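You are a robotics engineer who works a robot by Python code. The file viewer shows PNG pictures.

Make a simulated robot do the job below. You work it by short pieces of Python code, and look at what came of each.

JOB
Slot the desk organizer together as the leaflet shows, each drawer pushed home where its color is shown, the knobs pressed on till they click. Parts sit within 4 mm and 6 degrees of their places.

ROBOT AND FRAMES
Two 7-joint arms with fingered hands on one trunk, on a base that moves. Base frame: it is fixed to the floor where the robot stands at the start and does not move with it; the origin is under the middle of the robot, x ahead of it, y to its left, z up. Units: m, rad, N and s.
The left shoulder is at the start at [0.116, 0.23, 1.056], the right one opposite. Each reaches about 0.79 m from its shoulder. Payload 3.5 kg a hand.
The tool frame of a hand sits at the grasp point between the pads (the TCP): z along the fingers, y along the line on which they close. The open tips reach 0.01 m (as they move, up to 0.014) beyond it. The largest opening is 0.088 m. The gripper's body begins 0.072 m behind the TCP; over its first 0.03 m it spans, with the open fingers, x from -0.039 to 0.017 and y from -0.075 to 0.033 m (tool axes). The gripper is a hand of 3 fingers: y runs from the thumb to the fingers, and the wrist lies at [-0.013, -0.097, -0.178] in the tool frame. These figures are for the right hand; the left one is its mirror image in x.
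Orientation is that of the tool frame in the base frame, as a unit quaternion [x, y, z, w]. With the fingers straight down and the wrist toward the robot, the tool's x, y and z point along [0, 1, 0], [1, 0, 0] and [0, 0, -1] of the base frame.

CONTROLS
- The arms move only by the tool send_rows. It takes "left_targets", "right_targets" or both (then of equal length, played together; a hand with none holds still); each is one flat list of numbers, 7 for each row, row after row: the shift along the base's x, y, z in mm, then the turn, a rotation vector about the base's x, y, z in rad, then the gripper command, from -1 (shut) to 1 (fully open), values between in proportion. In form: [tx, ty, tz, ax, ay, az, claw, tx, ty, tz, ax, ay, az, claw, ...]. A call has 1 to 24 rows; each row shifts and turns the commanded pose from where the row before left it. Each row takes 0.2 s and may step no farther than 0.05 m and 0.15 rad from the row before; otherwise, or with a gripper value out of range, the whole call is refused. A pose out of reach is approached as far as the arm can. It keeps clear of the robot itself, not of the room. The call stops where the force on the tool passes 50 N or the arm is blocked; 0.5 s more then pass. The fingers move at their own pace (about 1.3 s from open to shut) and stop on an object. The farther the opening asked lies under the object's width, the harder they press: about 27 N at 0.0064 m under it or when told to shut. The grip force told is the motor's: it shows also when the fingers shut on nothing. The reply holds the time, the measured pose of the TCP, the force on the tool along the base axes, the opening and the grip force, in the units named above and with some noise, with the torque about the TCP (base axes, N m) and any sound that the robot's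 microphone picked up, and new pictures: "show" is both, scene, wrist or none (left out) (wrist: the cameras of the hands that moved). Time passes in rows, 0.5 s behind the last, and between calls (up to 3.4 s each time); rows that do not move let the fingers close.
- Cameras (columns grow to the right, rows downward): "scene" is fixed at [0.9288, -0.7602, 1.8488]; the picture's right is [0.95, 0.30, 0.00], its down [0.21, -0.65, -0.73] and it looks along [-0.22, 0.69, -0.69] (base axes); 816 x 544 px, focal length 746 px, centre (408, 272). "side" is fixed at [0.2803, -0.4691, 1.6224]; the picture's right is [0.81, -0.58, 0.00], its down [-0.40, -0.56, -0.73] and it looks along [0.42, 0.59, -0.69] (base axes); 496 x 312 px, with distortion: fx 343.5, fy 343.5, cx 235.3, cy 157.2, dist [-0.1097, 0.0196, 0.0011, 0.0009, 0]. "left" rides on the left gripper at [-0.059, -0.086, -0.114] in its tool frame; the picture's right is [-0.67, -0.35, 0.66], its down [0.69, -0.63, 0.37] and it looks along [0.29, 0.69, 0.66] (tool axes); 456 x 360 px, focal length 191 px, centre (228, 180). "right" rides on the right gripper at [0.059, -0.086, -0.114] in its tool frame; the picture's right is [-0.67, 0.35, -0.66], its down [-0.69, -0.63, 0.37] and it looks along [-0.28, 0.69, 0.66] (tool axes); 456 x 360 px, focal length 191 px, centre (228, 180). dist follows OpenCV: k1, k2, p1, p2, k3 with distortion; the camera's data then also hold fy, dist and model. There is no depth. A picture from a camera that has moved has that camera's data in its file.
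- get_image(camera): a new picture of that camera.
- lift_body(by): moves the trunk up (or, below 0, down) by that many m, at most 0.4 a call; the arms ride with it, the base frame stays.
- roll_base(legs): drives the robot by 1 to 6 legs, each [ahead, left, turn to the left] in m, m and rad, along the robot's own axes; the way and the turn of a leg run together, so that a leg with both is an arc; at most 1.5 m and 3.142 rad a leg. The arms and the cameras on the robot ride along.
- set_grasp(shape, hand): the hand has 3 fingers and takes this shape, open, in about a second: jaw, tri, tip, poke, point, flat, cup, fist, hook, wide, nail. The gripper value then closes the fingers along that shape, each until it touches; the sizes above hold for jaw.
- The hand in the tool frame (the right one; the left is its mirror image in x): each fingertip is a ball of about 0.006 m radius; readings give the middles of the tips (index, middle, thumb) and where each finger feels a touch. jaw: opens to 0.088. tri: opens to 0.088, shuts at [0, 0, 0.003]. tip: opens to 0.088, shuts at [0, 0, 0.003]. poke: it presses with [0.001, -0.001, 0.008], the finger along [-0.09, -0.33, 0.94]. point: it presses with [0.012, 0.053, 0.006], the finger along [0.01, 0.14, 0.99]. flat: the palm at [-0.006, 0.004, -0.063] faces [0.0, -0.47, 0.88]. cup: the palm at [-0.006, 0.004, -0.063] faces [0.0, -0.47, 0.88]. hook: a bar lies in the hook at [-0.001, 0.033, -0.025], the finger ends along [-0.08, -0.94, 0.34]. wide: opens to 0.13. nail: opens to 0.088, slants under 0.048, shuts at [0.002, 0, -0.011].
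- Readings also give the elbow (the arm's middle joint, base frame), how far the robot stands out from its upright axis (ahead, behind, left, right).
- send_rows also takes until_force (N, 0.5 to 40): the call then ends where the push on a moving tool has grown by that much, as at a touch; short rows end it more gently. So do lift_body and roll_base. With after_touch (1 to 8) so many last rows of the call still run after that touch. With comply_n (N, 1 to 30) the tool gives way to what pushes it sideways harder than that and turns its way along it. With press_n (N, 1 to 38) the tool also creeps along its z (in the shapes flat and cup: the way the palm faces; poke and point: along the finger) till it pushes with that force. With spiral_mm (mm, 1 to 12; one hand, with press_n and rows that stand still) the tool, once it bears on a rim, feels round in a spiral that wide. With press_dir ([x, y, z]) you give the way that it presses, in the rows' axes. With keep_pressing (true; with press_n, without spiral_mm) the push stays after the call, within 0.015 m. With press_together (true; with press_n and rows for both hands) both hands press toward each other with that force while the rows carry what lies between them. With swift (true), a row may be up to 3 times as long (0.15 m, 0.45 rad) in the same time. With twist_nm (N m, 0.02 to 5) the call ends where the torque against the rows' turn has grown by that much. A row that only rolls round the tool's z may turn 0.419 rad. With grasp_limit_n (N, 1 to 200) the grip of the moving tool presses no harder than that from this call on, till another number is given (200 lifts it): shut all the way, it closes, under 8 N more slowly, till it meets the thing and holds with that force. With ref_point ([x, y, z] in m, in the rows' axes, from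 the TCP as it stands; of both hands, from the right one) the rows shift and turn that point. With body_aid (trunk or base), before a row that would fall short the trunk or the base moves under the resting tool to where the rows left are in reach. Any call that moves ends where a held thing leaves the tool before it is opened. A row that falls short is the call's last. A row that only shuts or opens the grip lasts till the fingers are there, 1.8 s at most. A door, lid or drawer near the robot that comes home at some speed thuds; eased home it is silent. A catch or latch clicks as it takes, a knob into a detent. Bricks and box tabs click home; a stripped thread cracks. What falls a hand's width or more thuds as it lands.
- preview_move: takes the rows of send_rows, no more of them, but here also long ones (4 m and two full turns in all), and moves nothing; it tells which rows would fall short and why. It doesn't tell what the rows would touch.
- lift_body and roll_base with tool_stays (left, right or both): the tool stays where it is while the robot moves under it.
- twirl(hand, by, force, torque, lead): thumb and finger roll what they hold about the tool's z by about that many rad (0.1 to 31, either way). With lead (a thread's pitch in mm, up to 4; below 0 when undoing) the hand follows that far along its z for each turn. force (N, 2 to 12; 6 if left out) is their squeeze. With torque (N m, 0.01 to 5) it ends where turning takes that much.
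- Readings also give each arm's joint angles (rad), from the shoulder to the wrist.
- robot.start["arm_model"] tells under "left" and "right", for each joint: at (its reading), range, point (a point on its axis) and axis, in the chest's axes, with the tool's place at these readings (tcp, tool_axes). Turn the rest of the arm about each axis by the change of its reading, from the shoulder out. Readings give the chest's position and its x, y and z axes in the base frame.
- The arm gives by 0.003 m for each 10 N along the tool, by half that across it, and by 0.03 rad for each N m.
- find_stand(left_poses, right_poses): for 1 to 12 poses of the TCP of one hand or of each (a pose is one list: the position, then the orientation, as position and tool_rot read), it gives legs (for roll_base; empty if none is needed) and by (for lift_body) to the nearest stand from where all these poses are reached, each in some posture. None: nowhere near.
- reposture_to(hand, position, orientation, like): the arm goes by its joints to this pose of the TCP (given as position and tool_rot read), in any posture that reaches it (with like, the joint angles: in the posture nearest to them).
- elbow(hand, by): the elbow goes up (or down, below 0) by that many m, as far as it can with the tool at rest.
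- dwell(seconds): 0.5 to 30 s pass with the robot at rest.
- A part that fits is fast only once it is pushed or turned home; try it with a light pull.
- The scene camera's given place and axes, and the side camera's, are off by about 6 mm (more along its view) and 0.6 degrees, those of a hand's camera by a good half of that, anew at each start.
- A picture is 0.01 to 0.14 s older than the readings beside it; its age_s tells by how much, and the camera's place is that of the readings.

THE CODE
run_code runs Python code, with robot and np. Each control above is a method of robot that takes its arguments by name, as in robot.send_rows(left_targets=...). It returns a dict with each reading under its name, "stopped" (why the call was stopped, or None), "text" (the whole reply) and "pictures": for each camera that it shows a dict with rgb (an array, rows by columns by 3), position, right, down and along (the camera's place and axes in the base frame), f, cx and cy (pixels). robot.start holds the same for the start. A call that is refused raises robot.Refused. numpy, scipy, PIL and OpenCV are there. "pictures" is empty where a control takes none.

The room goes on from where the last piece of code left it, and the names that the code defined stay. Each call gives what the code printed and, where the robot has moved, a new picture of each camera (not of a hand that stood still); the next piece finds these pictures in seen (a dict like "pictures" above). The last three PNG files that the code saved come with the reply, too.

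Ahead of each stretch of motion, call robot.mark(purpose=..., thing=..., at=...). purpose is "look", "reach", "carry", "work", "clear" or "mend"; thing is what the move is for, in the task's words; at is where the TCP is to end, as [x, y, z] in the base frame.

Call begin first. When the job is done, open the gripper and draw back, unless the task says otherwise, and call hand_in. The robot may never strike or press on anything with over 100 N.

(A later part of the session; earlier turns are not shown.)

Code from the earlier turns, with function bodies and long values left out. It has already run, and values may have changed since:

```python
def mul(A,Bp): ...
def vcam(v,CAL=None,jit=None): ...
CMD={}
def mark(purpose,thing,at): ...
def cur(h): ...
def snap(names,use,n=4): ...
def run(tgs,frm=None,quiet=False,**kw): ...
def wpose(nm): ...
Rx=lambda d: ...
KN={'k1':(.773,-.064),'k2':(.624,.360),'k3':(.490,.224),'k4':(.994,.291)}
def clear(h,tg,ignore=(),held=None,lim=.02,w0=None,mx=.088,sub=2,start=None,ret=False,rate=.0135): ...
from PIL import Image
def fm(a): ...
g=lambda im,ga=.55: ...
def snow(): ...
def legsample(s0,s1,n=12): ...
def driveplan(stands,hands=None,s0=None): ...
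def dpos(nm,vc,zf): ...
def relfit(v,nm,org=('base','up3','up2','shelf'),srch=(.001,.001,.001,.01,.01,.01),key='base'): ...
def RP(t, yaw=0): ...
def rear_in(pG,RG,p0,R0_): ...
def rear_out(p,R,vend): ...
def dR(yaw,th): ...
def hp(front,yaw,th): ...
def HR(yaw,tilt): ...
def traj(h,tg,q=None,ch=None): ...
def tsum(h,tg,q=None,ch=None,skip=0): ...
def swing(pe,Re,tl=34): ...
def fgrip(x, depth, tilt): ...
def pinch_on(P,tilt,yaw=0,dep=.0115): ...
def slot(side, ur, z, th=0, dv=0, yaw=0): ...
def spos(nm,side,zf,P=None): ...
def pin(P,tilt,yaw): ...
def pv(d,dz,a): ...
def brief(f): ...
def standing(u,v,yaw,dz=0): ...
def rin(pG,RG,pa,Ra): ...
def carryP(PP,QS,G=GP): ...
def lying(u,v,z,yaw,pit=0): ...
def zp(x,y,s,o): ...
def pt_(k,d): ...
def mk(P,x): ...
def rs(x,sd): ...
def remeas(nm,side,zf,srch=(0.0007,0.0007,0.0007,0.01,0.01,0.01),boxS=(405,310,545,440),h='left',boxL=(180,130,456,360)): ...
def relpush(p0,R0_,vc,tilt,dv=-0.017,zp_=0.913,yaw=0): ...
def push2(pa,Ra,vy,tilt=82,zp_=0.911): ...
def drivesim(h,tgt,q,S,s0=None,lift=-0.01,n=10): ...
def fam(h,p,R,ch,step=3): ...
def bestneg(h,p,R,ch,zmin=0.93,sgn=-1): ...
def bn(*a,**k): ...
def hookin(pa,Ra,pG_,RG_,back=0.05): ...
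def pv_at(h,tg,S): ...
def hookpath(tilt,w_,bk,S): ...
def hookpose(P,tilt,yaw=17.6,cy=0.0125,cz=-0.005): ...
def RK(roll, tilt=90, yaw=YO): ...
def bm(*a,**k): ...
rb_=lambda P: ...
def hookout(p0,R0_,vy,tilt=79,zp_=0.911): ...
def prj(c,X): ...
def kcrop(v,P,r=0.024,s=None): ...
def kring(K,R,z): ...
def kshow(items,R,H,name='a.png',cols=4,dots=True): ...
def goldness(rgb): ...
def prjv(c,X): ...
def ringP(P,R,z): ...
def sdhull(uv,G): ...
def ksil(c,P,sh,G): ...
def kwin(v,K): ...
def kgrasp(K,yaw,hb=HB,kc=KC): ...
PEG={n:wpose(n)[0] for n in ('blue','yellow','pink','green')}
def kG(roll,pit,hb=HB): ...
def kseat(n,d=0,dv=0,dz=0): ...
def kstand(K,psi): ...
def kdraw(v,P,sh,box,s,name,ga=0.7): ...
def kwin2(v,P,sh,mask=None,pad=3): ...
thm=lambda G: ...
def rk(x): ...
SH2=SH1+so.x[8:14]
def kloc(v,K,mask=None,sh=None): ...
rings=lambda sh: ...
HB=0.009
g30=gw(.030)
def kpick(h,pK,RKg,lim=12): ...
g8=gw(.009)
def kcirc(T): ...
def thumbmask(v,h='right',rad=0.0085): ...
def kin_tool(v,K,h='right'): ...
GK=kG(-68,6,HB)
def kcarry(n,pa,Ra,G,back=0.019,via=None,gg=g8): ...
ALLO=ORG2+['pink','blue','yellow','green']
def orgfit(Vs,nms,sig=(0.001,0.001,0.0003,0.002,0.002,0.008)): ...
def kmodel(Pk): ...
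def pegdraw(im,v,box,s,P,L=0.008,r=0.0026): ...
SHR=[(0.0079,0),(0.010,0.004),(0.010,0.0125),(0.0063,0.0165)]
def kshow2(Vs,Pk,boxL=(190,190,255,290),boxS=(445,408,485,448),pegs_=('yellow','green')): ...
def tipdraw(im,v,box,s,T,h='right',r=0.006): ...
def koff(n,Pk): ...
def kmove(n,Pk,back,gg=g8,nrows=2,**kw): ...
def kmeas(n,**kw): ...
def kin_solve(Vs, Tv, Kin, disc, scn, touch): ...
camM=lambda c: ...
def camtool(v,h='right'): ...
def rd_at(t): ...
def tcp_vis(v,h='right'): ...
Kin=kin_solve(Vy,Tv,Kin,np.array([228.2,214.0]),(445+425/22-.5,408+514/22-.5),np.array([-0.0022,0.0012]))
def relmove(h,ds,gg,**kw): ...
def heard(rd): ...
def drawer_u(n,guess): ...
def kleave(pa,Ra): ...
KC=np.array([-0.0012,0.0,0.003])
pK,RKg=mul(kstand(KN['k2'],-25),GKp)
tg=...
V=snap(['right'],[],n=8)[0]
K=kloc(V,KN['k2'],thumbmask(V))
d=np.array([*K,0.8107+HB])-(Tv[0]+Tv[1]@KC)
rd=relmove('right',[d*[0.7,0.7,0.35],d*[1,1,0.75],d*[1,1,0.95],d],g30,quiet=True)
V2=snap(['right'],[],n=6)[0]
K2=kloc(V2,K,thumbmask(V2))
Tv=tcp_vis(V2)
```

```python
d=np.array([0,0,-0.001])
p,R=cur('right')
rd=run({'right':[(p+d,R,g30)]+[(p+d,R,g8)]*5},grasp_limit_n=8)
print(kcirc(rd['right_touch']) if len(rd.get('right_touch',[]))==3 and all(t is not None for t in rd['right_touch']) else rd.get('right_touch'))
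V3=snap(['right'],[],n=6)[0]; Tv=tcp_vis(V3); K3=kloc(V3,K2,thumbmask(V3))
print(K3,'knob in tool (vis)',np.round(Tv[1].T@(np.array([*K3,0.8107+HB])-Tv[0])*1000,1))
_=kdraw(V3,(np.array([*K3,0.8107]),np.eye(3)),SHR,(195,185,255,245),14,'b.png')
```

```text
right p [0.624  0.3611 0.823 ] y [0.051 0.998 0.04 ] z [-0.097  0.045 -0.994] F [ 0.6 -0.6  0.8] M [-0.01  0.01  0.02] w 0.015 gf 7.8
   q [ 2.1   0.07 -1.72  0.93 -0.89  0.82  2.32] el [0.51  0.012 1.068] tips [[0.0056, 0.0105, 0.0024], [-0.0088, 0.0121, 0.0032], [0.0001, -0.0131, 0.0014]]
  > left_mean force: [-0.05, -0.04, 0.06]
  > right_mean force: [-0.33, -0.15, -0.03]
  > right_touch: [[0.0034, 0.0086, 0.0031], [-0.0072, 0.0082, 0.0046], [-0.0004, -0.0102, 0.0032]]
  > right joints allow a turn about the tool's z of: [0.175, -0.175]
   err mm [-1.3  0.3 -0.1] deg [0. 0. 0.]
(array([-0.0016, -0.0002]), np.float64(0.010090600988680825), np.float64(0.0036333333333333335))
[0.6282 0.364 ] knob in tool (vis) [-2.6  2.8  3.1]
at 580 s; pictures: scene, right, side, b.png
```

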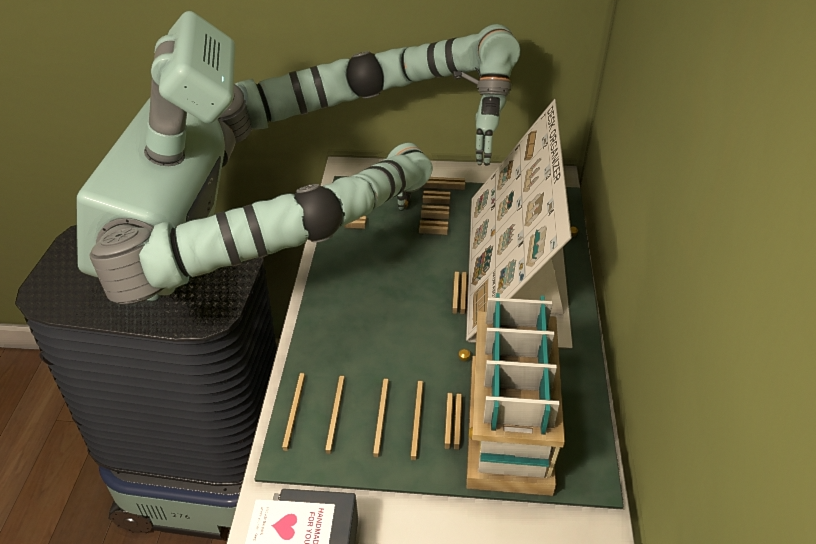

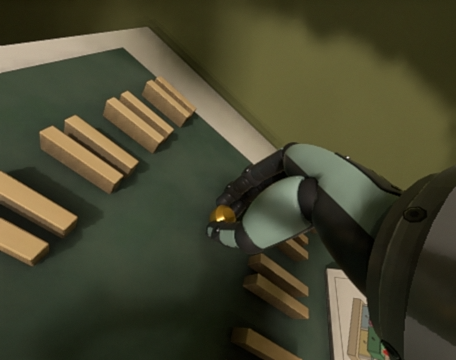

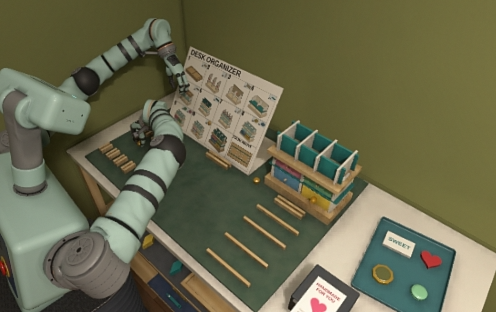

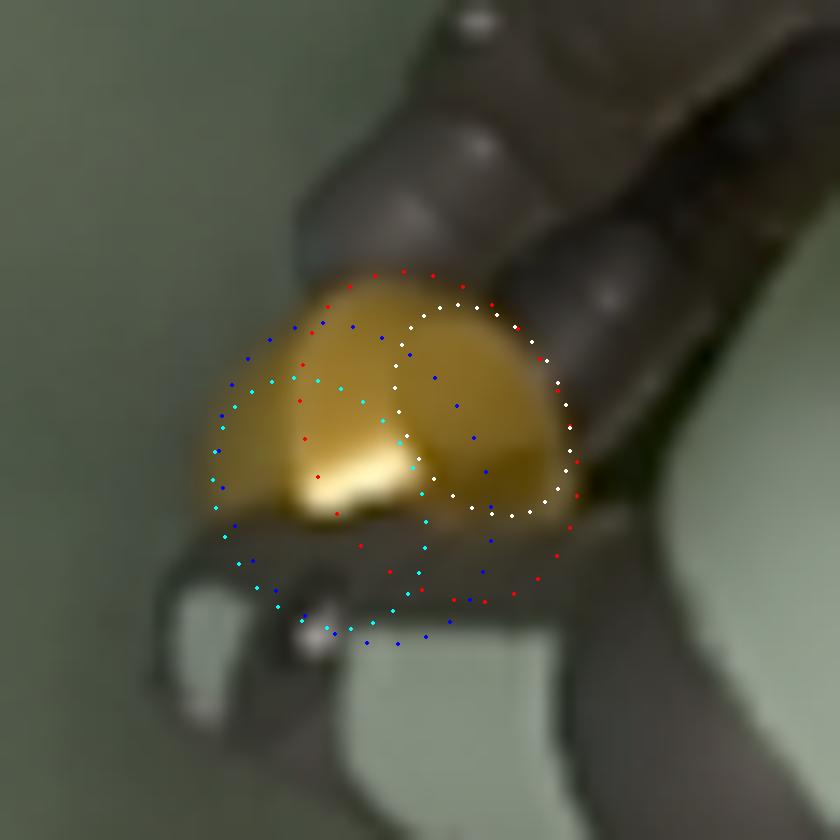

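```python
pa,Ra=cur('right')
print(Kin[0],PEG)
for via in ([(np.array([0.63,0.14,0.915]),HR(112,25))],[(np.array([0.65,0.15,0.91]),HR(108,25))]):
    tg=kcarry('blue',pa,Ra,GK,back=0.019,via=via)
    print(len(tg)); clear('right',tg,ignore=('k2',),w0=0.015,rate=0); print(tsum('right',tg)[0]); print(pv_at('right',tg[:24],snow()))
pe,Re=mul(kseat('blue',0),GK)
clear('right',[(pe,Re,g8)],start=tg[-1][:2],w0=0.015,rate=0)
```

```text
[-0.003   0.0016  0.0122] {'blue': array([ 0.8063, -0.1496,  0.8635]), 'yellow': array([ 0.804 , -0.254 ,  0.8635]), 'pink': array([ 0.8065, -0.1486,  0.9168]), 'green': array([ 0.8058, -0.2546,  0.9168])}
20
right clear: base 7.0(idx@19), table 7.2(thumb@0), rails 12.6(cam@19)
margin 0.30 (q5@19) min|q6| 0.06 maxstep 0.41 err 0.2 elz 1.01 end [1.2, 1.4, -1.1, 1.8, -2.6, 0.1, 2.2]
ok
20
right clear: base 7.0(idx@19), table 7.2(thumb@0), rails 12.6(cam@19)
margin 0.30 (q5@19) min|q6| 0.06 maxstep 0.42 err 0.2 elz 1.01 end [1.2, 1.4, -1.1, 1.8, -2.6, 0.1, 2.2]
ok
right clear: base 1.4(idx@0), blue 1.7(thumb@0), rails 12.6(cam@0), shelf 15.5(thumb@0)
at 580 s; pictures: scene, side
```

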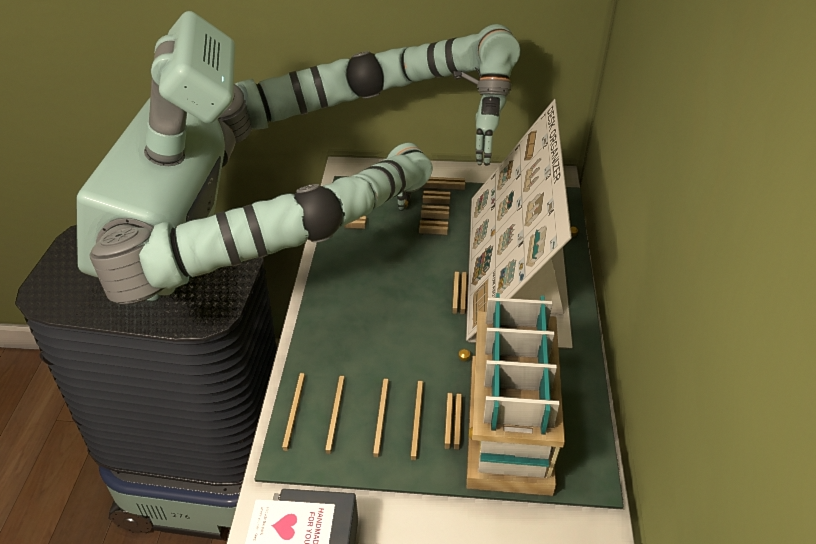

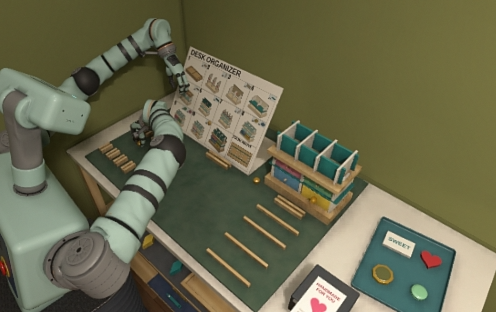

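```python
def Groll(dr): return mul((np.zeros(3),Rx(dr)),GK)
for n in ('blue','green','pink'):
  for dr in (-20,-10,0,10,20,30):
    G_=Groll(dr)
    tg=kcarry(n,pa,Ra,G_,back=0.019,via=[(np.array([0.64,0.14,0.915]),HR(112,25))])
    pe,Re=mul(kseat(n,0),G_)
    r=clear('right',tg+[(pe,Re,g8)],ignore=('k2',),w0=0.015,rate=0,ret=True)
    print(n,dr,np.round(Re[:,1],2),tsum('right',tg+[(pe,Re,g8)])[0],{k:round(v[0]*1e3,1) for k,v in r.items()})
```

```text
blue -20 [-0.03  0.74 -0.67] margin 0.06 (q5@20) min|q6| 0.24 maxstep 0.40 err 0.2 elz 1.07 end [1.7, 1.4, -1.7, 1.8, -2.7, 0.2, 2.2] {'table': np.float64(7.0), 'base': np.float64(-3.5), 'holdB': np.float64(15.5), 'rails': np.float64(19.0), 'shelf': np.float64(10.5), 'blue': np.float64(1.7), 'pink': np.float64(17.7)}
blue -10 [-0.03  0.85 -0.53] margin 0.12 (q5@19) min|q6| 0.12 maxstep 0.43 err 0.2 elz 1.04 end [1.5, 1.4, -1.5, 1.8, -2.7, 0.1, 2.3] {'table': np.float64(7.2), 'base': np.float64(-1.3), 'shelf': np.float64(12.9), 'blue': np.float64(1.7), 'pink': np.float64(20.0)}
blue 0 [-0.03  0.93 -0.37] margin 0.30 (q5@19) min|q6| 0.01 maxstep 0.40 err 0.2 elz 1.01 end [1.3, 1.4, -1.2, 1.7, -2.5, 0.0, 2.2] {'table': np.float64(7.2), 'base': np.float64(1.4), 'rails': np.float64(12.6), 'shelf': np.float64(15.5), 'blue': np.float64(1.7)}
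blue 10 [-0.03  0.98 -0.21] margin 0.41 (q5@19) min|q6| 0.00 maxstep 0.38 err 0.2 elz 0.99 end [1.2, 1.3, -1.1, 1.7, -2.4, -0.1, 2.3] {'table': np.float64(3.6), 'rails': np.float64(-6.7), 'base': np.float64(4.6), 'shelf': np.float64(15.5), 'blue': np.float64(1.7)}
blue 20 [-0.03  1.   -0.03] margin 0.16 (q5@20) min|q6| 0.01 maxstep 0.34 err 0.2 elz 0.95 end [1.0, 1.3, -0.9, 1.7, -2.7, -0.2, 2.6] {'table': np.float64(-14.7), 'rails': np.float64(-24.0), 'base': np.float64(7.9), 'shelf': np.float64(13.2), 'blue': np.float64(1.7), 'pink': np.float64(19.8)}
blue 30 [-0.03  0.99  0.14] margin 0.05 (q7@15) min|q6| 0.05 maxstep 0.46 err 0.2 elz 0.92 end [0.9, 1.2, -0.7, 1.6, -2.8, -0.3, 2.8] {'table': np.float64(-31.6), 'rails': np.float64(-23.4), 'base': np.float64(10.2), 'riser': np.float64(18.3), 'shelf': np.float64(11.1), 'blue': np.float64(1.7), 'pink': np.float64(17.8)}
green -20 [-0.03  0.74 -0.67] margin 0.47 (q2@0) min|q6| 0.22 maxstep 0.17 err 0.2 elz 1.07 end [1.7, 1.6, -1.6, 1.7, -0.8, 0.3, 0.3] {'table': np.float64(7.1), 'top': np.float64(2.4), 'shelf': np.float64(3.0), 'green': np.float64(2.4), 'yellow': np.float64(12.1)}
green -10 [-0.03  0.85 -0.53] margin 0.47 (q2@0) min|q6| 0.28 maxstep 0.25 err 0.2 elz 1.07 end [1.5, 1.6, -1.4, 1.6, -0.5, 0.3, -0.0] {'table': np.float64(7.1), 'top': np.float64(5.8), 'shelf': np.float64(3.9), 'green': np.float64(2.4), 'yellow': np.float64(13.0)}
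green 0 [-0.03  0.93 -0.37] margin 0.47 (q2@0) min|q6| 0.34 maxstep 0.32 err 0.2 elz 1.05 end [1.3, 1.6, -1.2, 1.6, -0.2, 0.4, -0.2] {'table': np.float64(7.1), 'top': np.float64(9.6), 'shelf': np.float64(5.1), 'green': np.float64(2.4), 'yellow': np.float64(14.3)}
green 10 [-0.03  0.98 -0.21] margin 0.47 (q2@0) min|q6| 0.38 maxstep 0.37 err 0.2 elz 1.03 end [1.2, 1.5, -1.1, 1.5, -0.0, 0.5, -0.4] {'table': np.float64(7.1), 'top': np.float64(13.7), 'bbox': np.float64(14.0), 'shelf': np.float64(6.8), 'green': np.float64(2.4), 'yellow': np.float64(15.9)}
green 20 [-0.03  1.   -0.03] margin 0.47 (q2@0) min|q6| 0.38 maxstep 0.37 err 0.2 elz 1.01 end [1.0, 1.5, -0.9, 1.5, 0.1, 0.5, -0.4] {'table': np.float64(7.1), 'top': np.float64(10.8), 'bbox': np.float64(16.9), 'shelf': np.float64(8.7), 'green': np.float64(2.4), 'yellow': np.float64(17.8)}
green 30 [-0.03  0.99  0.14] margin 0.47 (q2@0) min|q6| 0.31 maxstep 0.35 err 0.2 elz 0.97 end [0.9, 1.4, -0.6, 1.4, -0.0, 0.6, -0.3] {'table': np.float64(7.1), 'top': np.float64(7.1), 'bbox': np.float64(8.6), 'shelf': np.float64(10.9), 'green': np.float64(2.4)}
pink -20 [-0.03  0.74 -0.67] margin 0.37 (q5@20) min|q6| 0.22 maxstep 0.31 err 0.2 elz 1.07 end [2.0, 1.4, -1.9, 1.8, -2.4, 0.2, 2.0] {'table': np.float64(7.0), 'top': np.float64(2.7), 'shelf': np.float64(3.2), 'pink': np.float64(1.7), 'blue': np.float64(13.3)}
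pink -10 [-0.03  0.85 -0.53] margin 0.41 (q5@19) min|q6| 0.11 maxstep 0.35 err 0.2 elz 1.07 end [1.8, 1.4, -1.7, 1.8, -2.4, 0.1, 2.1] {'table': np.float64(7.2), 'top': np.float64(6.0), 'shelf': np.float64(4.1), 'pink': np.float64(1.7), 'blue': np.float64(14.2)}
pink 0 [-0.03  0.93 -0.37] margin 0.47 (q2@0) min|q6| 0.01 maxstep 0.40 err 0.2 elz 1.06 end [1.6, 1.5, -1.5, 1.8, -2.2, 0.0, 2.0] {'table': np.float64(7.2), 'top': np.float64(9.7), 'shelf': np.float64(5.4), 'pink': np.float64(1.7), 'blue': np.float64(15.5)}
pink 10 [-0.03  0.98 -0.21] margin 0.47 (q2@0) min|q6| 0.06 maxstep 0.16 err 0.2 elz 1.07 end [1.8, 1.4, -1.8, 1.8, -1.6, -0.3, 1.8] {'table': np.float64(7.2), 'top': np.float64(13.8), 'shelf': np.float64(7.0), 'pink': np.float64(1.7), 'blue': np.float64(17.1)}
pink 20 [-0.03  1.   -0.03] margin 0.47 (q2@0) min|q6| 0.03 maxstep 0.17 err 0.2 elz 1.07 end [1.8, 1.4, -1.9, 1.7, -1.5, -0.5, 2.0] {'table': np.float64(7.0), 'top': np.float64(10.9), 'shelf': np.float64(8.9), 'pink': np.float64(1.7), 'blue': np.float64(19.0)}
pink 30 [-0.03  0.99  0.14] margin 0.11 (q7@16) min|q6| 0.01 maxstep 0.36 err 0.2 elz 0.96 end [1.0, 1.3, -0.7, 1.7, -2.7, -0.2, 2.8] {'table': np.float64(7.3), 'top': np.float64(7.3), 'rails': np.float64(11.4), 'shelf': np.float64(11.0), 'pink': np.float64(1.7)}
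at 580 s; pictures: none, as the robot has not moved
```

```python
tg=kcarry('blue',pa,Ra,GK,back=0.019,via=[(np.array([0.64,0.14,0.915]),HR(112,25))])
mark('carry','knob to the blue drawer',tg[-1][0])
rd=run({'right':tg})
print(kcirc(rd['right_touch']))
Vs,Tv,Pk=kmeas('blue',boxL=(190,190,255,290),boxS=(440,355,490,405),pegs_=('blue','pink'))
```

```text
right p [ 0.7776 -0.15    0.862 ] y [-0.029  0.928 -0.371] z [ 0.995 -0.009 -0.1  ] F [ 0.   0.  -0.4] M [-0.01  0.01 -0.04] w 0.0148 gf 8.1
   q [ 1.19  1.41 -1.11  1.84 -2.57  0.07  2.2 ] el [ 0.367 -0.379  1.012] tips [[0.0056, 0.0105, 0.0024], [-0.0088, 0.0121, 0.0032], [0.0001, -0.0131, 0.0014]]
  > right_touch: [[0.0033, 0.0078, 0.0028], [-0.007, 0.0086, 0.0027], [0.0005, -0.0084, 0.0032]]
  > right joints allow a turn about the tool's z of: [2.967, -2.269]
   err mm [1.9 0.7 0. ] deg [ 0.09 -0.24  0.14]
(array([-0.0025,  0.0005]), np.float64(0.009331327889946412), np.float64(0.0029))
views: [('right', 263, 0.44), ('scene', 290, 0.2)]
blue#516 [ 0.8062 -0.1496  0.8638] rv [-0.  -0.  -0.7] moved [-0.2  0.   0.3 -0.  -0.  -0. ] sd [0.5 0.5 0.2 0.1 0.1 0.2]
jit [-0.1 -0.  -0.1 -0.5  0.4  0.3]
knob rel peg [-17.    2.9   0.5] axis [1.    0.003 0.006] vis-cmd [1.2 1.8 1.4]
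at 585 s; pictures: scene, right, side, a.png, b.png
```

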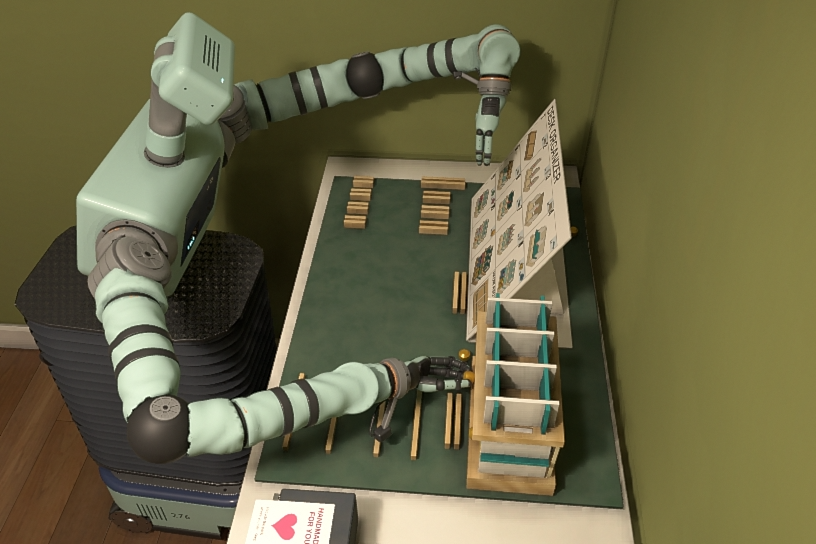

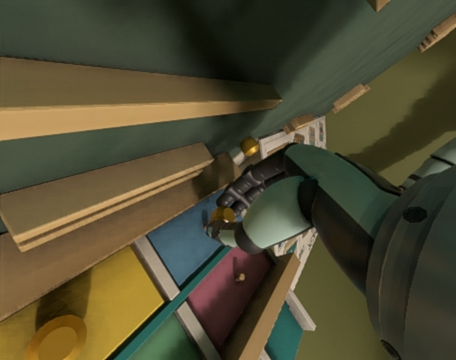

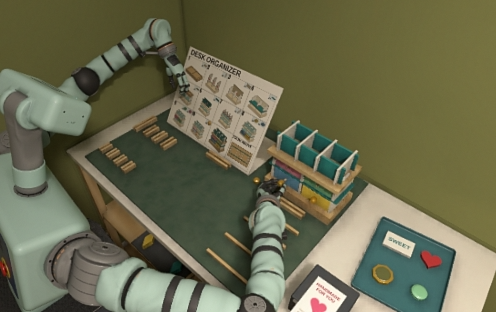

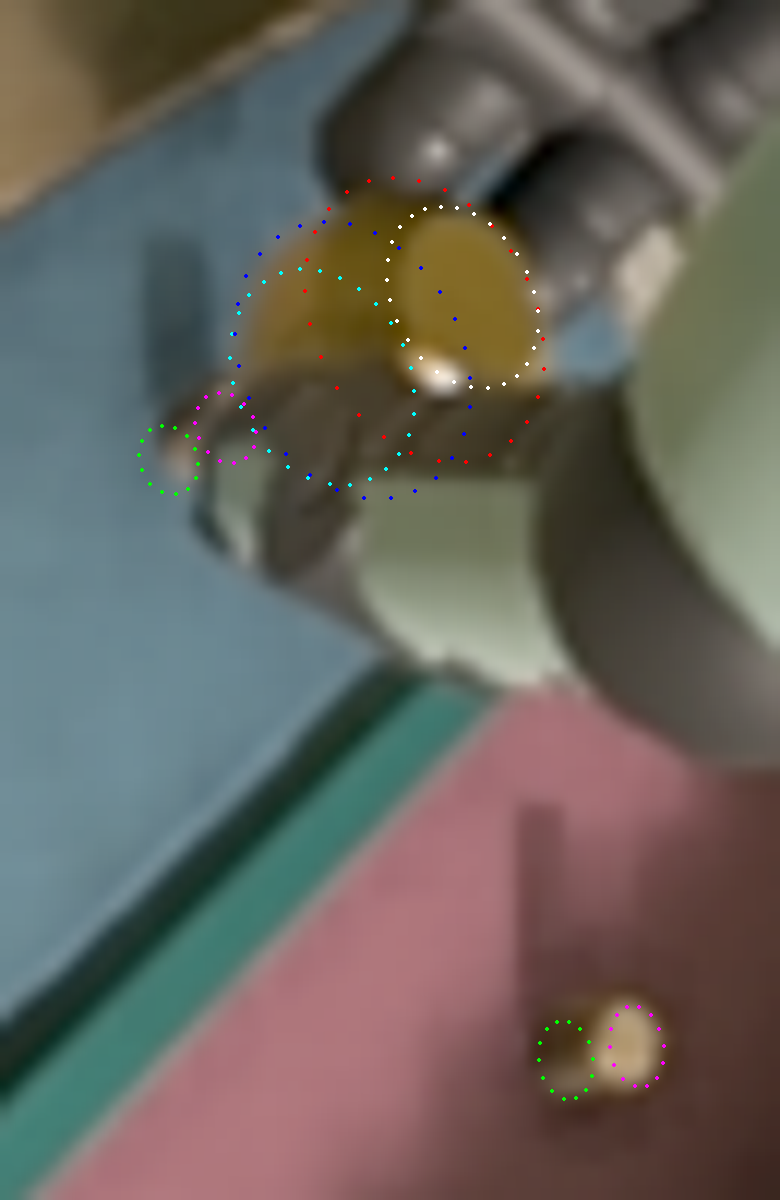

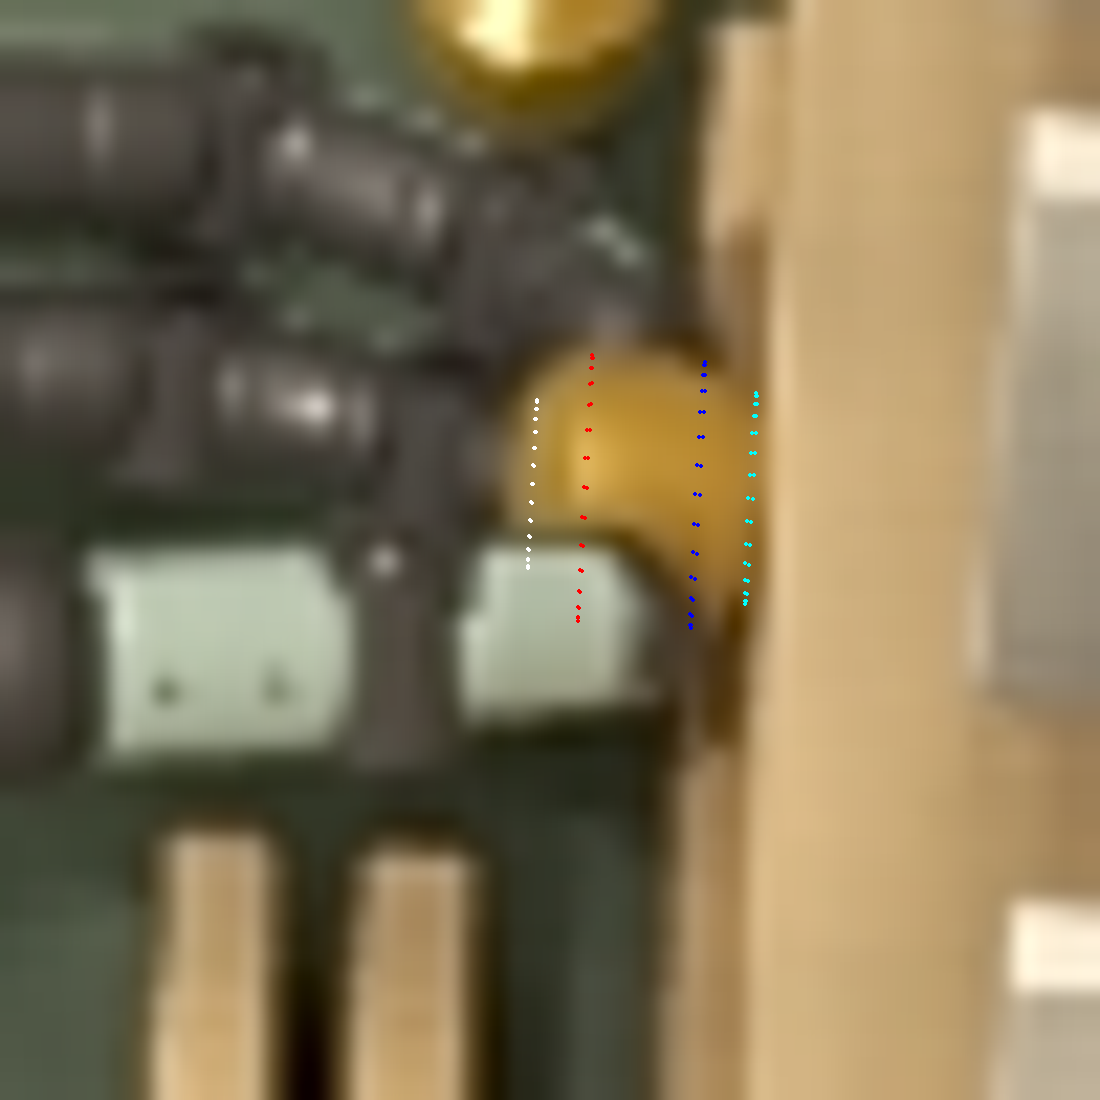

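```python
Kin_y=Kin
cS_=vcam(Vs[1]); print(prjv(cS_,[Pk[0]-Pk[1][:,0]*0.0165,Pk[0]-Pk[1][:,0]*0.009]))
Kin=kin_solve(Vs,Tv,Kin_y,np.array([228.5,214.5]),(463.1,376.6),np.array([-0.0021,0.0002]))
Pk=mul(Tv,Kin); o=koff('blue',Pk); print(np.round(Kin[0]*1000,1),np.round(o*1000,1))
```

```text
[[463.6944 376.5035]
 [468.203  376.8005]]
dx [-0.  -0.8 -0.9] res [ 0.2  0.4  0.1  0.9  0.   1.1 -0.5]
[-3.   0.8 11.3] [-17.9   2.2   0.9]
at 585 s; pictures: none, as the robot has not moved
```

```python
d=wpose('blue')[1]@(np.array([-0.0125,0,0])-o)
mark('work','knob onto the blue drawer',mul(kseat('blue',0),GK)[0])
rd=relmove('right',[d*0.6,d],g8)
print(kcirc(rd['right_touch']))
Vs,Tv,Pk=kmeas('blue',boxL=(190,190,255,290),boxS=(440,355,490,405),pegs_=('blue','pink'))
```

```text
right p [ 0.7824 -0.1507  0.8623] y [-0.029  0.928 -0.371] z [ 0.995 -0.009 -0.1  ] F [0.8 0.1 0.2] M [0.   0.02 0.  ] w 0.0148 gf 7.8
   q [ 1.22  1.4  -1.15  1.81 -2.55  0.05  2.2 ] el [ 0.368 -0.377  1.012] tips [[0.0056, 0.0105, 0.0024], [-0.0088, 0.0121, 0.0032], [0.0001, -0.0131, 0.0014]]
  > right_touch: [[0.003, 0.0078, 0.0033], [-0.0071, 0.0081, 0.0026], [0.0009, -0.0085, 0.0037]]
  > right joints allow a turn about the tool's z of: [3.316, -2.269]
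   err mm [-0.5  1.5  1.2] deg [0. 0. 0.]
(array([-0.0023,  0.0002]), np.float64(0.009258394486946299), np.float64(0.0032))
views: [('right', 254, 0.4), ('scene', 292, 0.2)]
blue#526 [ 0.806  -0.1496  0.8638] rv [-0.  -0.  -0.7] moved [-0.2  0.  -0.   0.  -0.  -0. ] sd [0.4 0.5 0.1 0.1 0.1 0.2]
jit [ 0.1  0.2 -0.7  0.9 -1.  -0.4]
knob rel peg [-12.5  -1.    0.3] axis [1.    0.003 0.005] vis-cmd [-0.9  0.1  1.7]
at 586 s; pictures: scene, right, side, a.png, b.png
```

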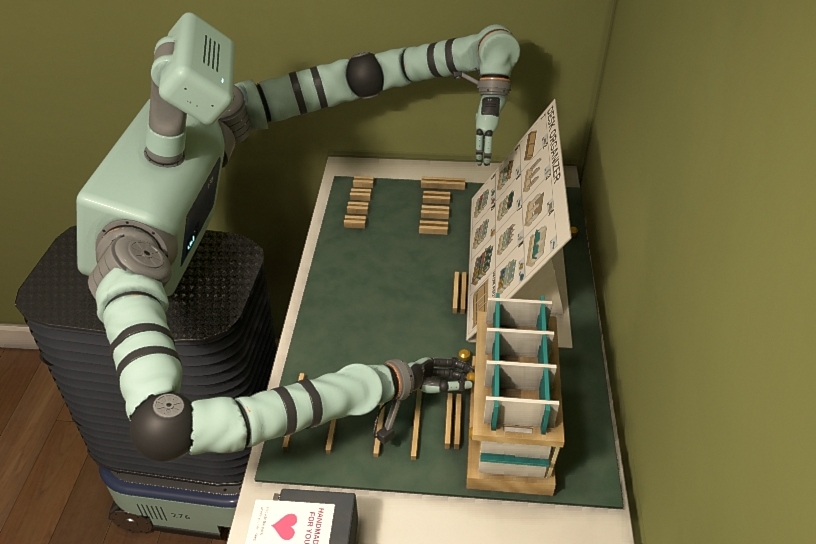

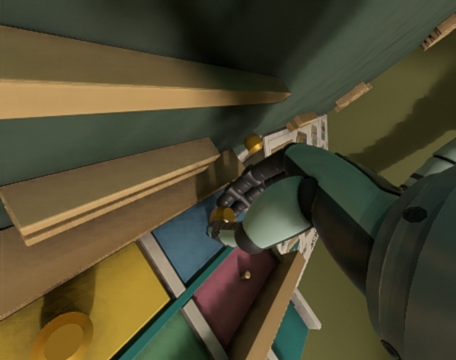

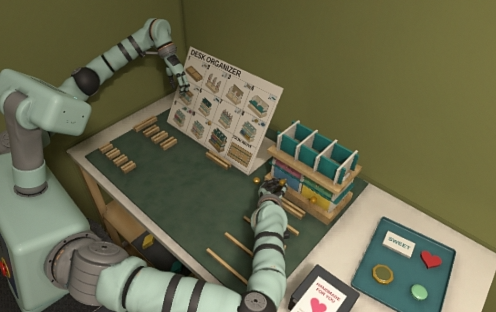

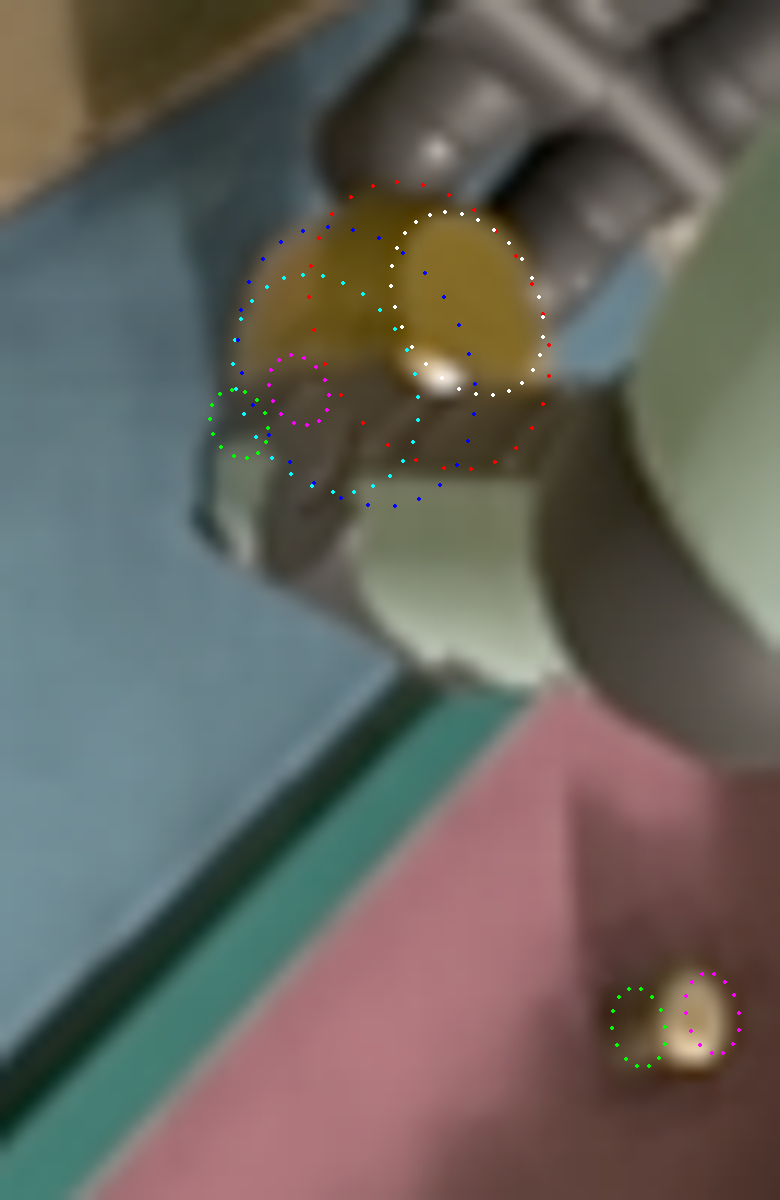

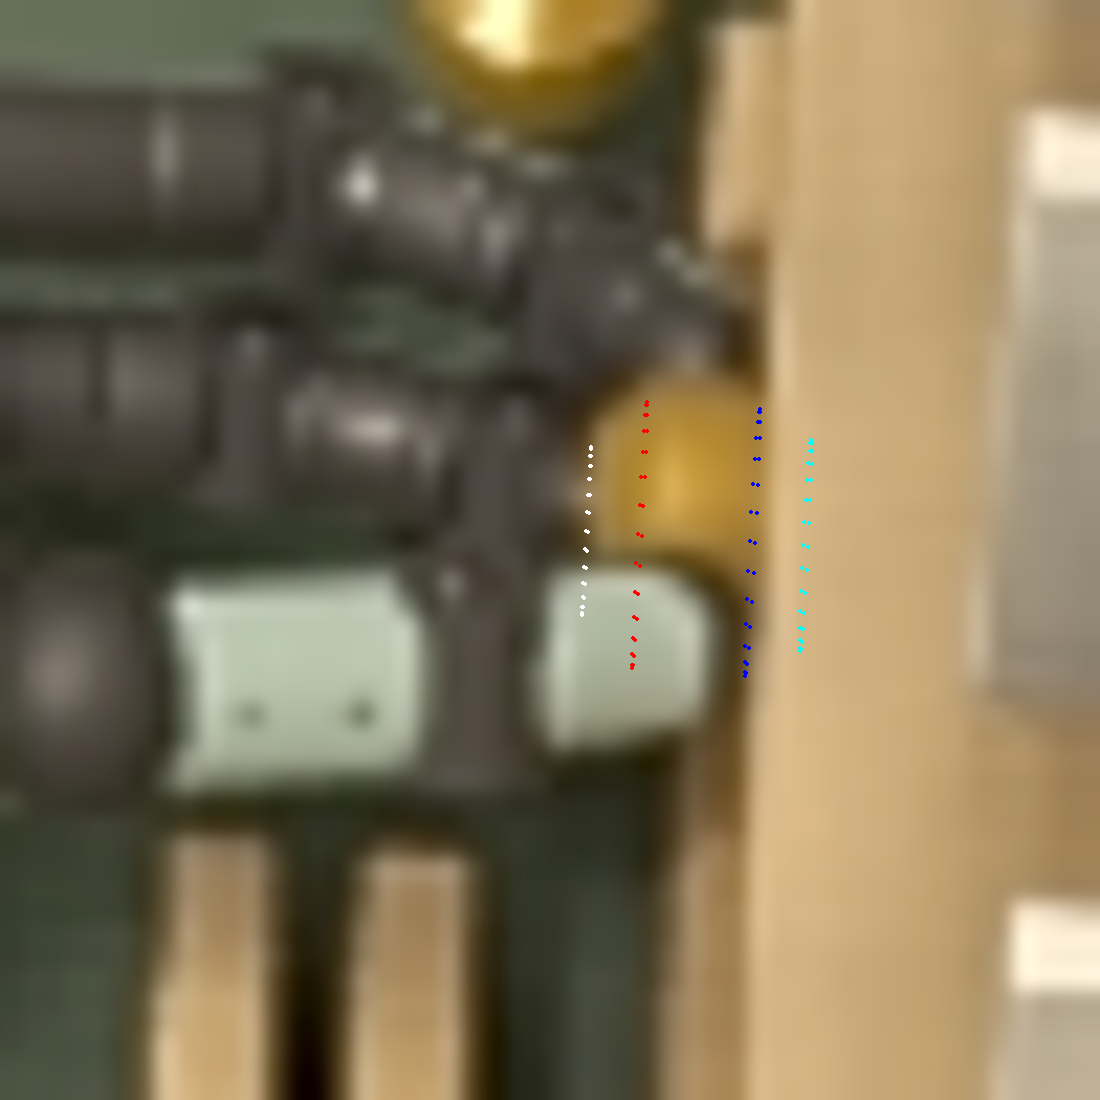

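```python
ax=wpose('blue')[1][:,0]
rd=relmove('right',[ax*0.002*(i+1)+np.array([0,0.0002,0]) for i in range(7)],g8,until_force=3)
print(heard(rd),rd['stopped'],kcirc(rd['right_touch']))
```

```text
STOPPED: stopped in row 7 (right hand): the force on the tool changed by as much as was asked; the commanded pose now lies on the row's line, as far along as the tool got
right p [ 0.7929 -0.1509  0.8619] y [-0.029  0.928 -0.371] z [ 0.995 -0.009 -0.1  ] F [-0.9  0.8 -0.8] M [ 0.04  0.   -0.02] w 0.0148 gf 7.3
   q [ 1.27  1.39 -1.2   1.77 -2.52  0.03  2.2 ] el [ 0.376 -0.371  1.014] tips [[0.0056, 0.0105, 0.0024], [-0.0088, 0.0121, 0.0032], [-0.0001, -0.0129, 0.0019]]
  > right_touch: [[0.0029, 0.0078, 0.0035], [-0.0074, 0.009, 0.0028], [-0.0001, -0.0084, 0.0031]]
  > right joints allow a turn about the tool's z of: [3.142, -2.269]
  > heard: snap
  > stopped in row 7 (right hand): the force on the tool changed by as much as was asked; the commanded pose now lies on the row's line, as far along as the tool got
   err mm [-3.5 -0.2 -0.4] deg [0. 0. 0.]
['heard: snap'] stopped in row 7 (right hand): the force on the tool changed by as much as was asked; the commanded pose now lies on the row's line, as far along as the tool got (array([-0.0032,  0.0005]), np.float64(0.009455941168122865), np.float64(0.0031333333333333335))
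at 588 s; pictures: scene, right, side
```

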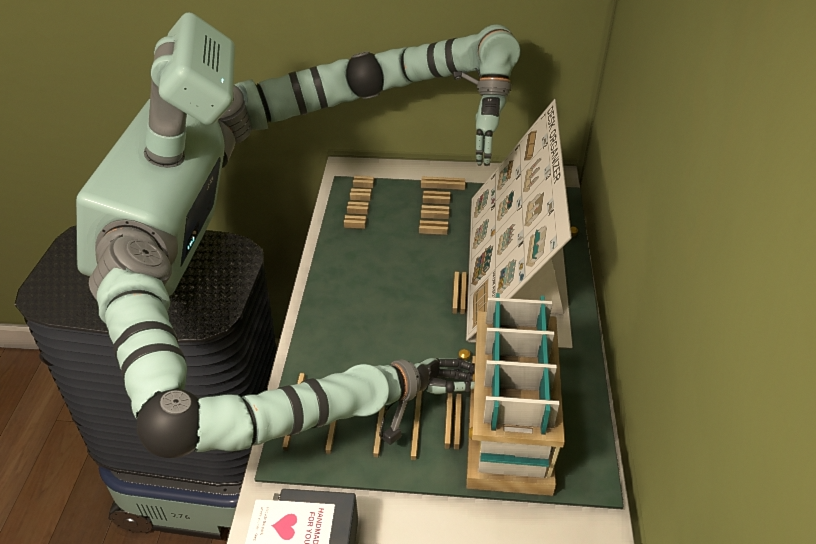

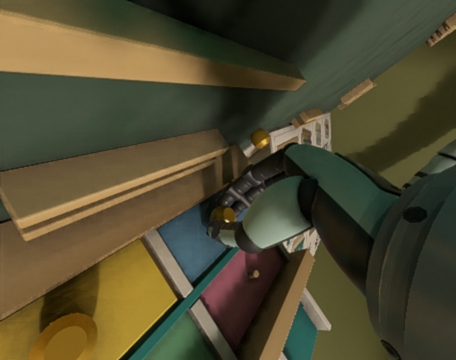

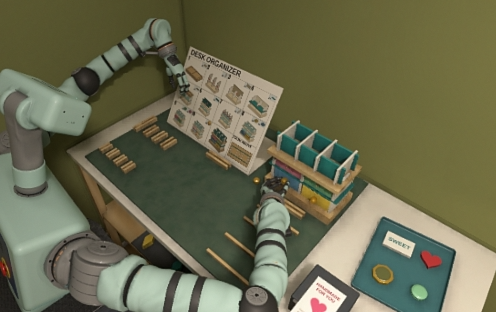

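```python
V0=snap(['right'],ALLO,n=6)[0]; im0=V0['cam']['rgb'].copy()
mark('work','light pull on the blue drawer knob',cur('right')[0]-ax*0.005)
rd=relmove('right',[-ax*0.0025,-ax*0.005],g8)
print(heard(rd),kcirc(rd['right_touch']))
Vs=drawer_u('blue',-0.0065)
A=np.hstack([np.array(Image.fromarray(np.clip(g(i_,0.7),0,255).astype('uint8')).crop((130,170,280,320)).resize((750,750),Image.BICUBIC)) for i_ in (im0,Vs[0]['cam']['rgb'])]); Image.fromarray(A).save('b.png')
```

```text
right p [ 0.7878 -0.1519  0.8626] y [-0.029  0.928 -0.371] z [ 0.995 -0.009 -0.1  ] F [-0.1 -0.2 -0.2] M [ 0.02 -0.    0.04] w 0.0148 gf 7.4
   q [ 1.25  1.4  -1.18  1.79 -2.53  0.04  2.19] el [ 0.373 -0.377  1.012] tips [[0.0056, 0.0105, 0.0024], [-0.0088, 0.0121, 0.0032], [-0.0001, -0.0129, 0.0019]]
  > right_touch: [[0.0028, 0.0083, 0.003], [-0.0071, 0.009, 0.0031], [-0.0001, -0.0093, 0.003]]
  > right joints allow a turn about the tool's z of: [3.316, -2.269]
   err mm [-0.1 -1.   0.7] deg [0. 0. 0.]
[] (array([-0.0027,  0.0002]), np.float64(0.009838813507343518), np.float64(0.0030333333333333336))
views: [('right', 234, 0.37), ('scene', 290, 0.2)]
blue#539 [ 0.8002 -0.1502  0.8642] rv [-0.  -0.  -0.6] moved [-0.8  0.   0.3 -0.  -0.  -0. ] sd [0.8 0.5 0.2 0.1 0.1 0.2]
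jit [-0.   0.3 -0.1  1.5  0.3 -0.5]
knob rel peg [-2.   0.2 -0.5]
at 589 s; pictures: scene, right, side, a.png, b.png
```

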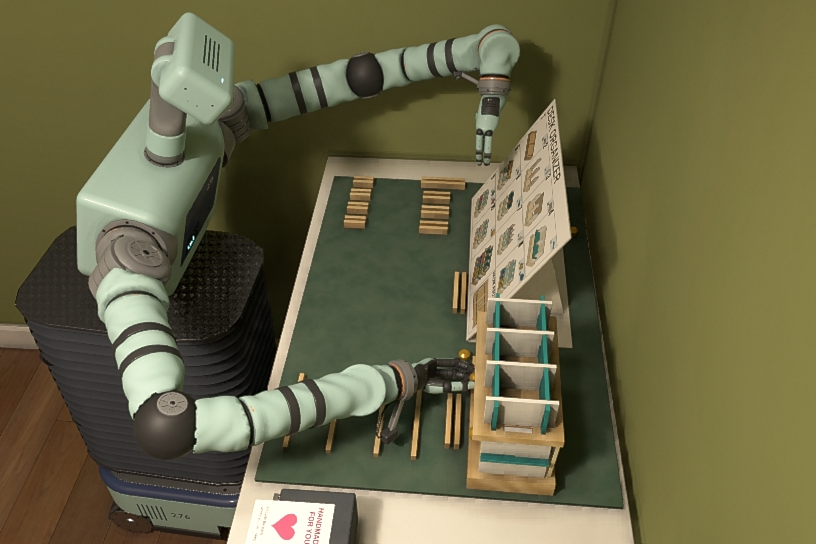

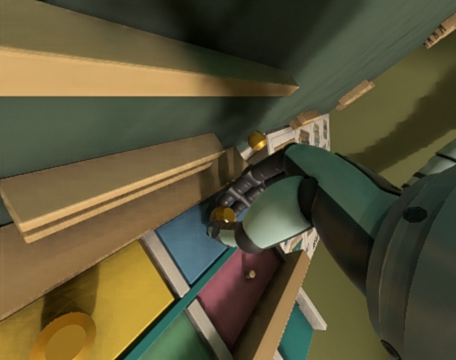

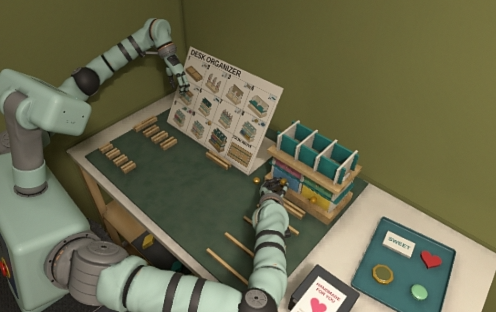

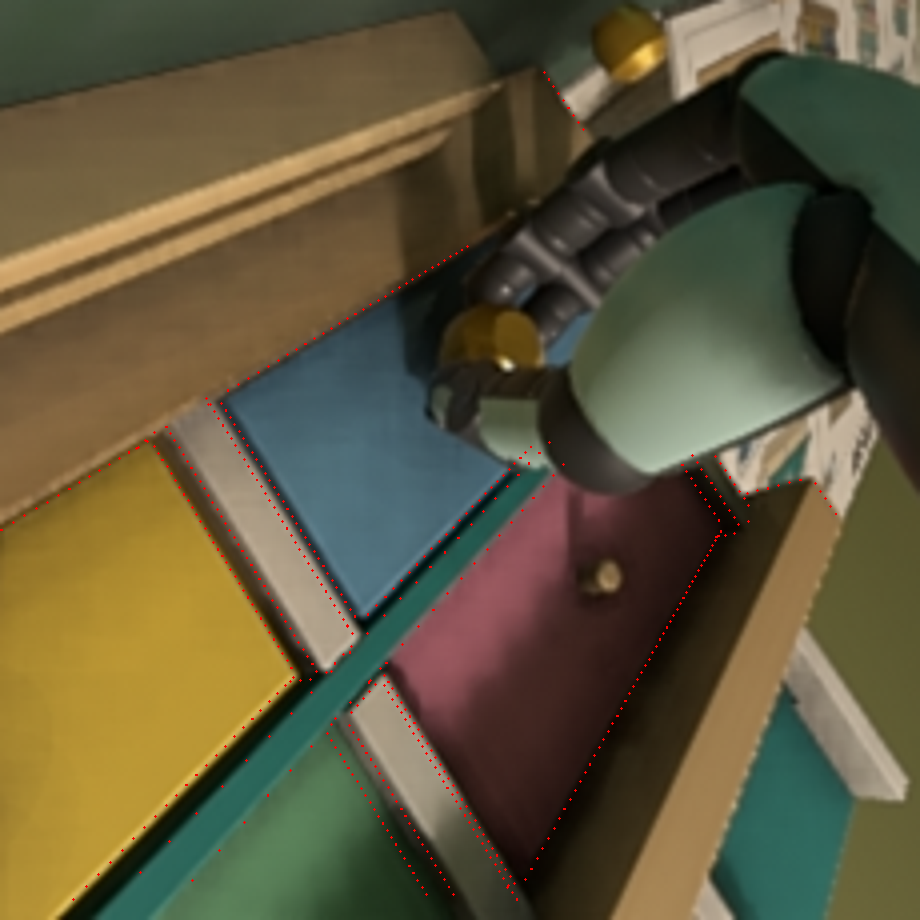

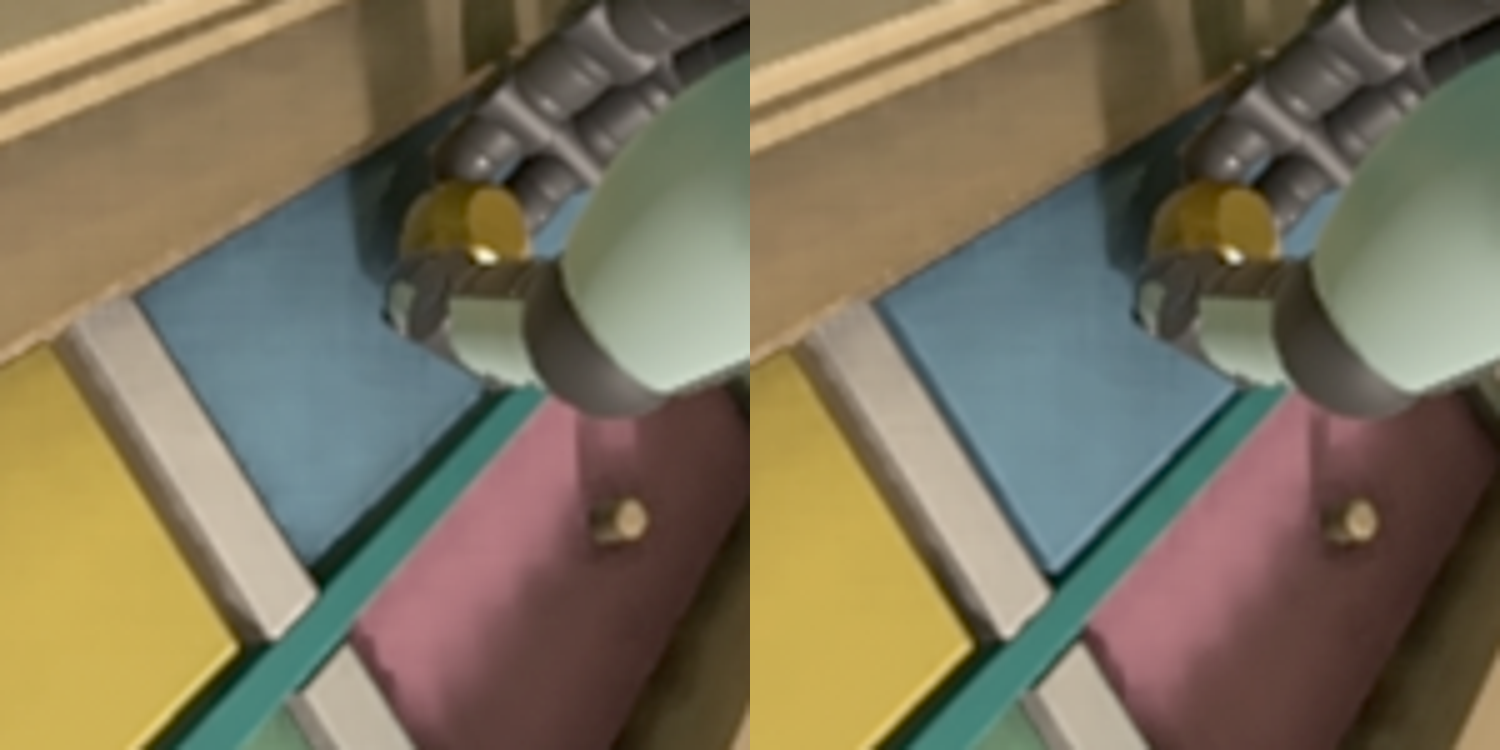

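```python
mark('work','blue drawer pushed home by its knob',cur('right')[0]+ax*0.0063)
rd=relmove('right',[ax*0.0025,ax*0.0048,ax*0.0063,ax*0.0063,ax*0.0063],g8)
print(heard(rd))
Vs=drawer_u('blue',0.006)
```

```text
right p [ 0.7928 -0.151   0.8625] y [-0.029  0.928 -0.372] z [ 0.995 -0.008 -0.099] F [-2.7  0.4  0.4] M [0.07 0.01 0.03] w 0.0148 gf 8.0
   q [ 1.28  1.39 -1.2   1.77 -2.52  0.02  2.19] el [ 0.379 -0.371  1.014] tips [[0.0056, 0.0105, 0.0024], [-0.0088, 0.0121, 0.0032], [-0.0001, -0.0129, 0.0019]]
  > left_mean force: [0.12, 0.03, -0.27]
  > right_mean force: [-2.26, 0.09, 0.42]
  > right_touch: [[0.0031, 0.0087, 0.0032], [-0.0067, 0.0099, 0.0031], [-0.0002, -0.0094, 0.0032]]
  > right joints allow a turn about the tool's z of: [3.491, -2.269]
   err mm [-1.3  1.  -0.1] deg [-0.02 -0.07  0.02]
[]
views: [('right', 204, 0.37), ('scene', 289, 0.19)]
blue#550 [ 0.8058 -0.1501  0.8644] rv [-0.  -0.  -0.6] moved [ 0.3 -0.   0.1  0.  -0.   0. ] sd [0.8 0.5 0.2 0.1 0.1 0.2]
jit [-0.1 -0.  -0.2  0.5 -0.3 -0.6]
knob rel peg [-2.2  0.3 -0.7]
at 590 s; pictures: scene, right, side, a.png
```

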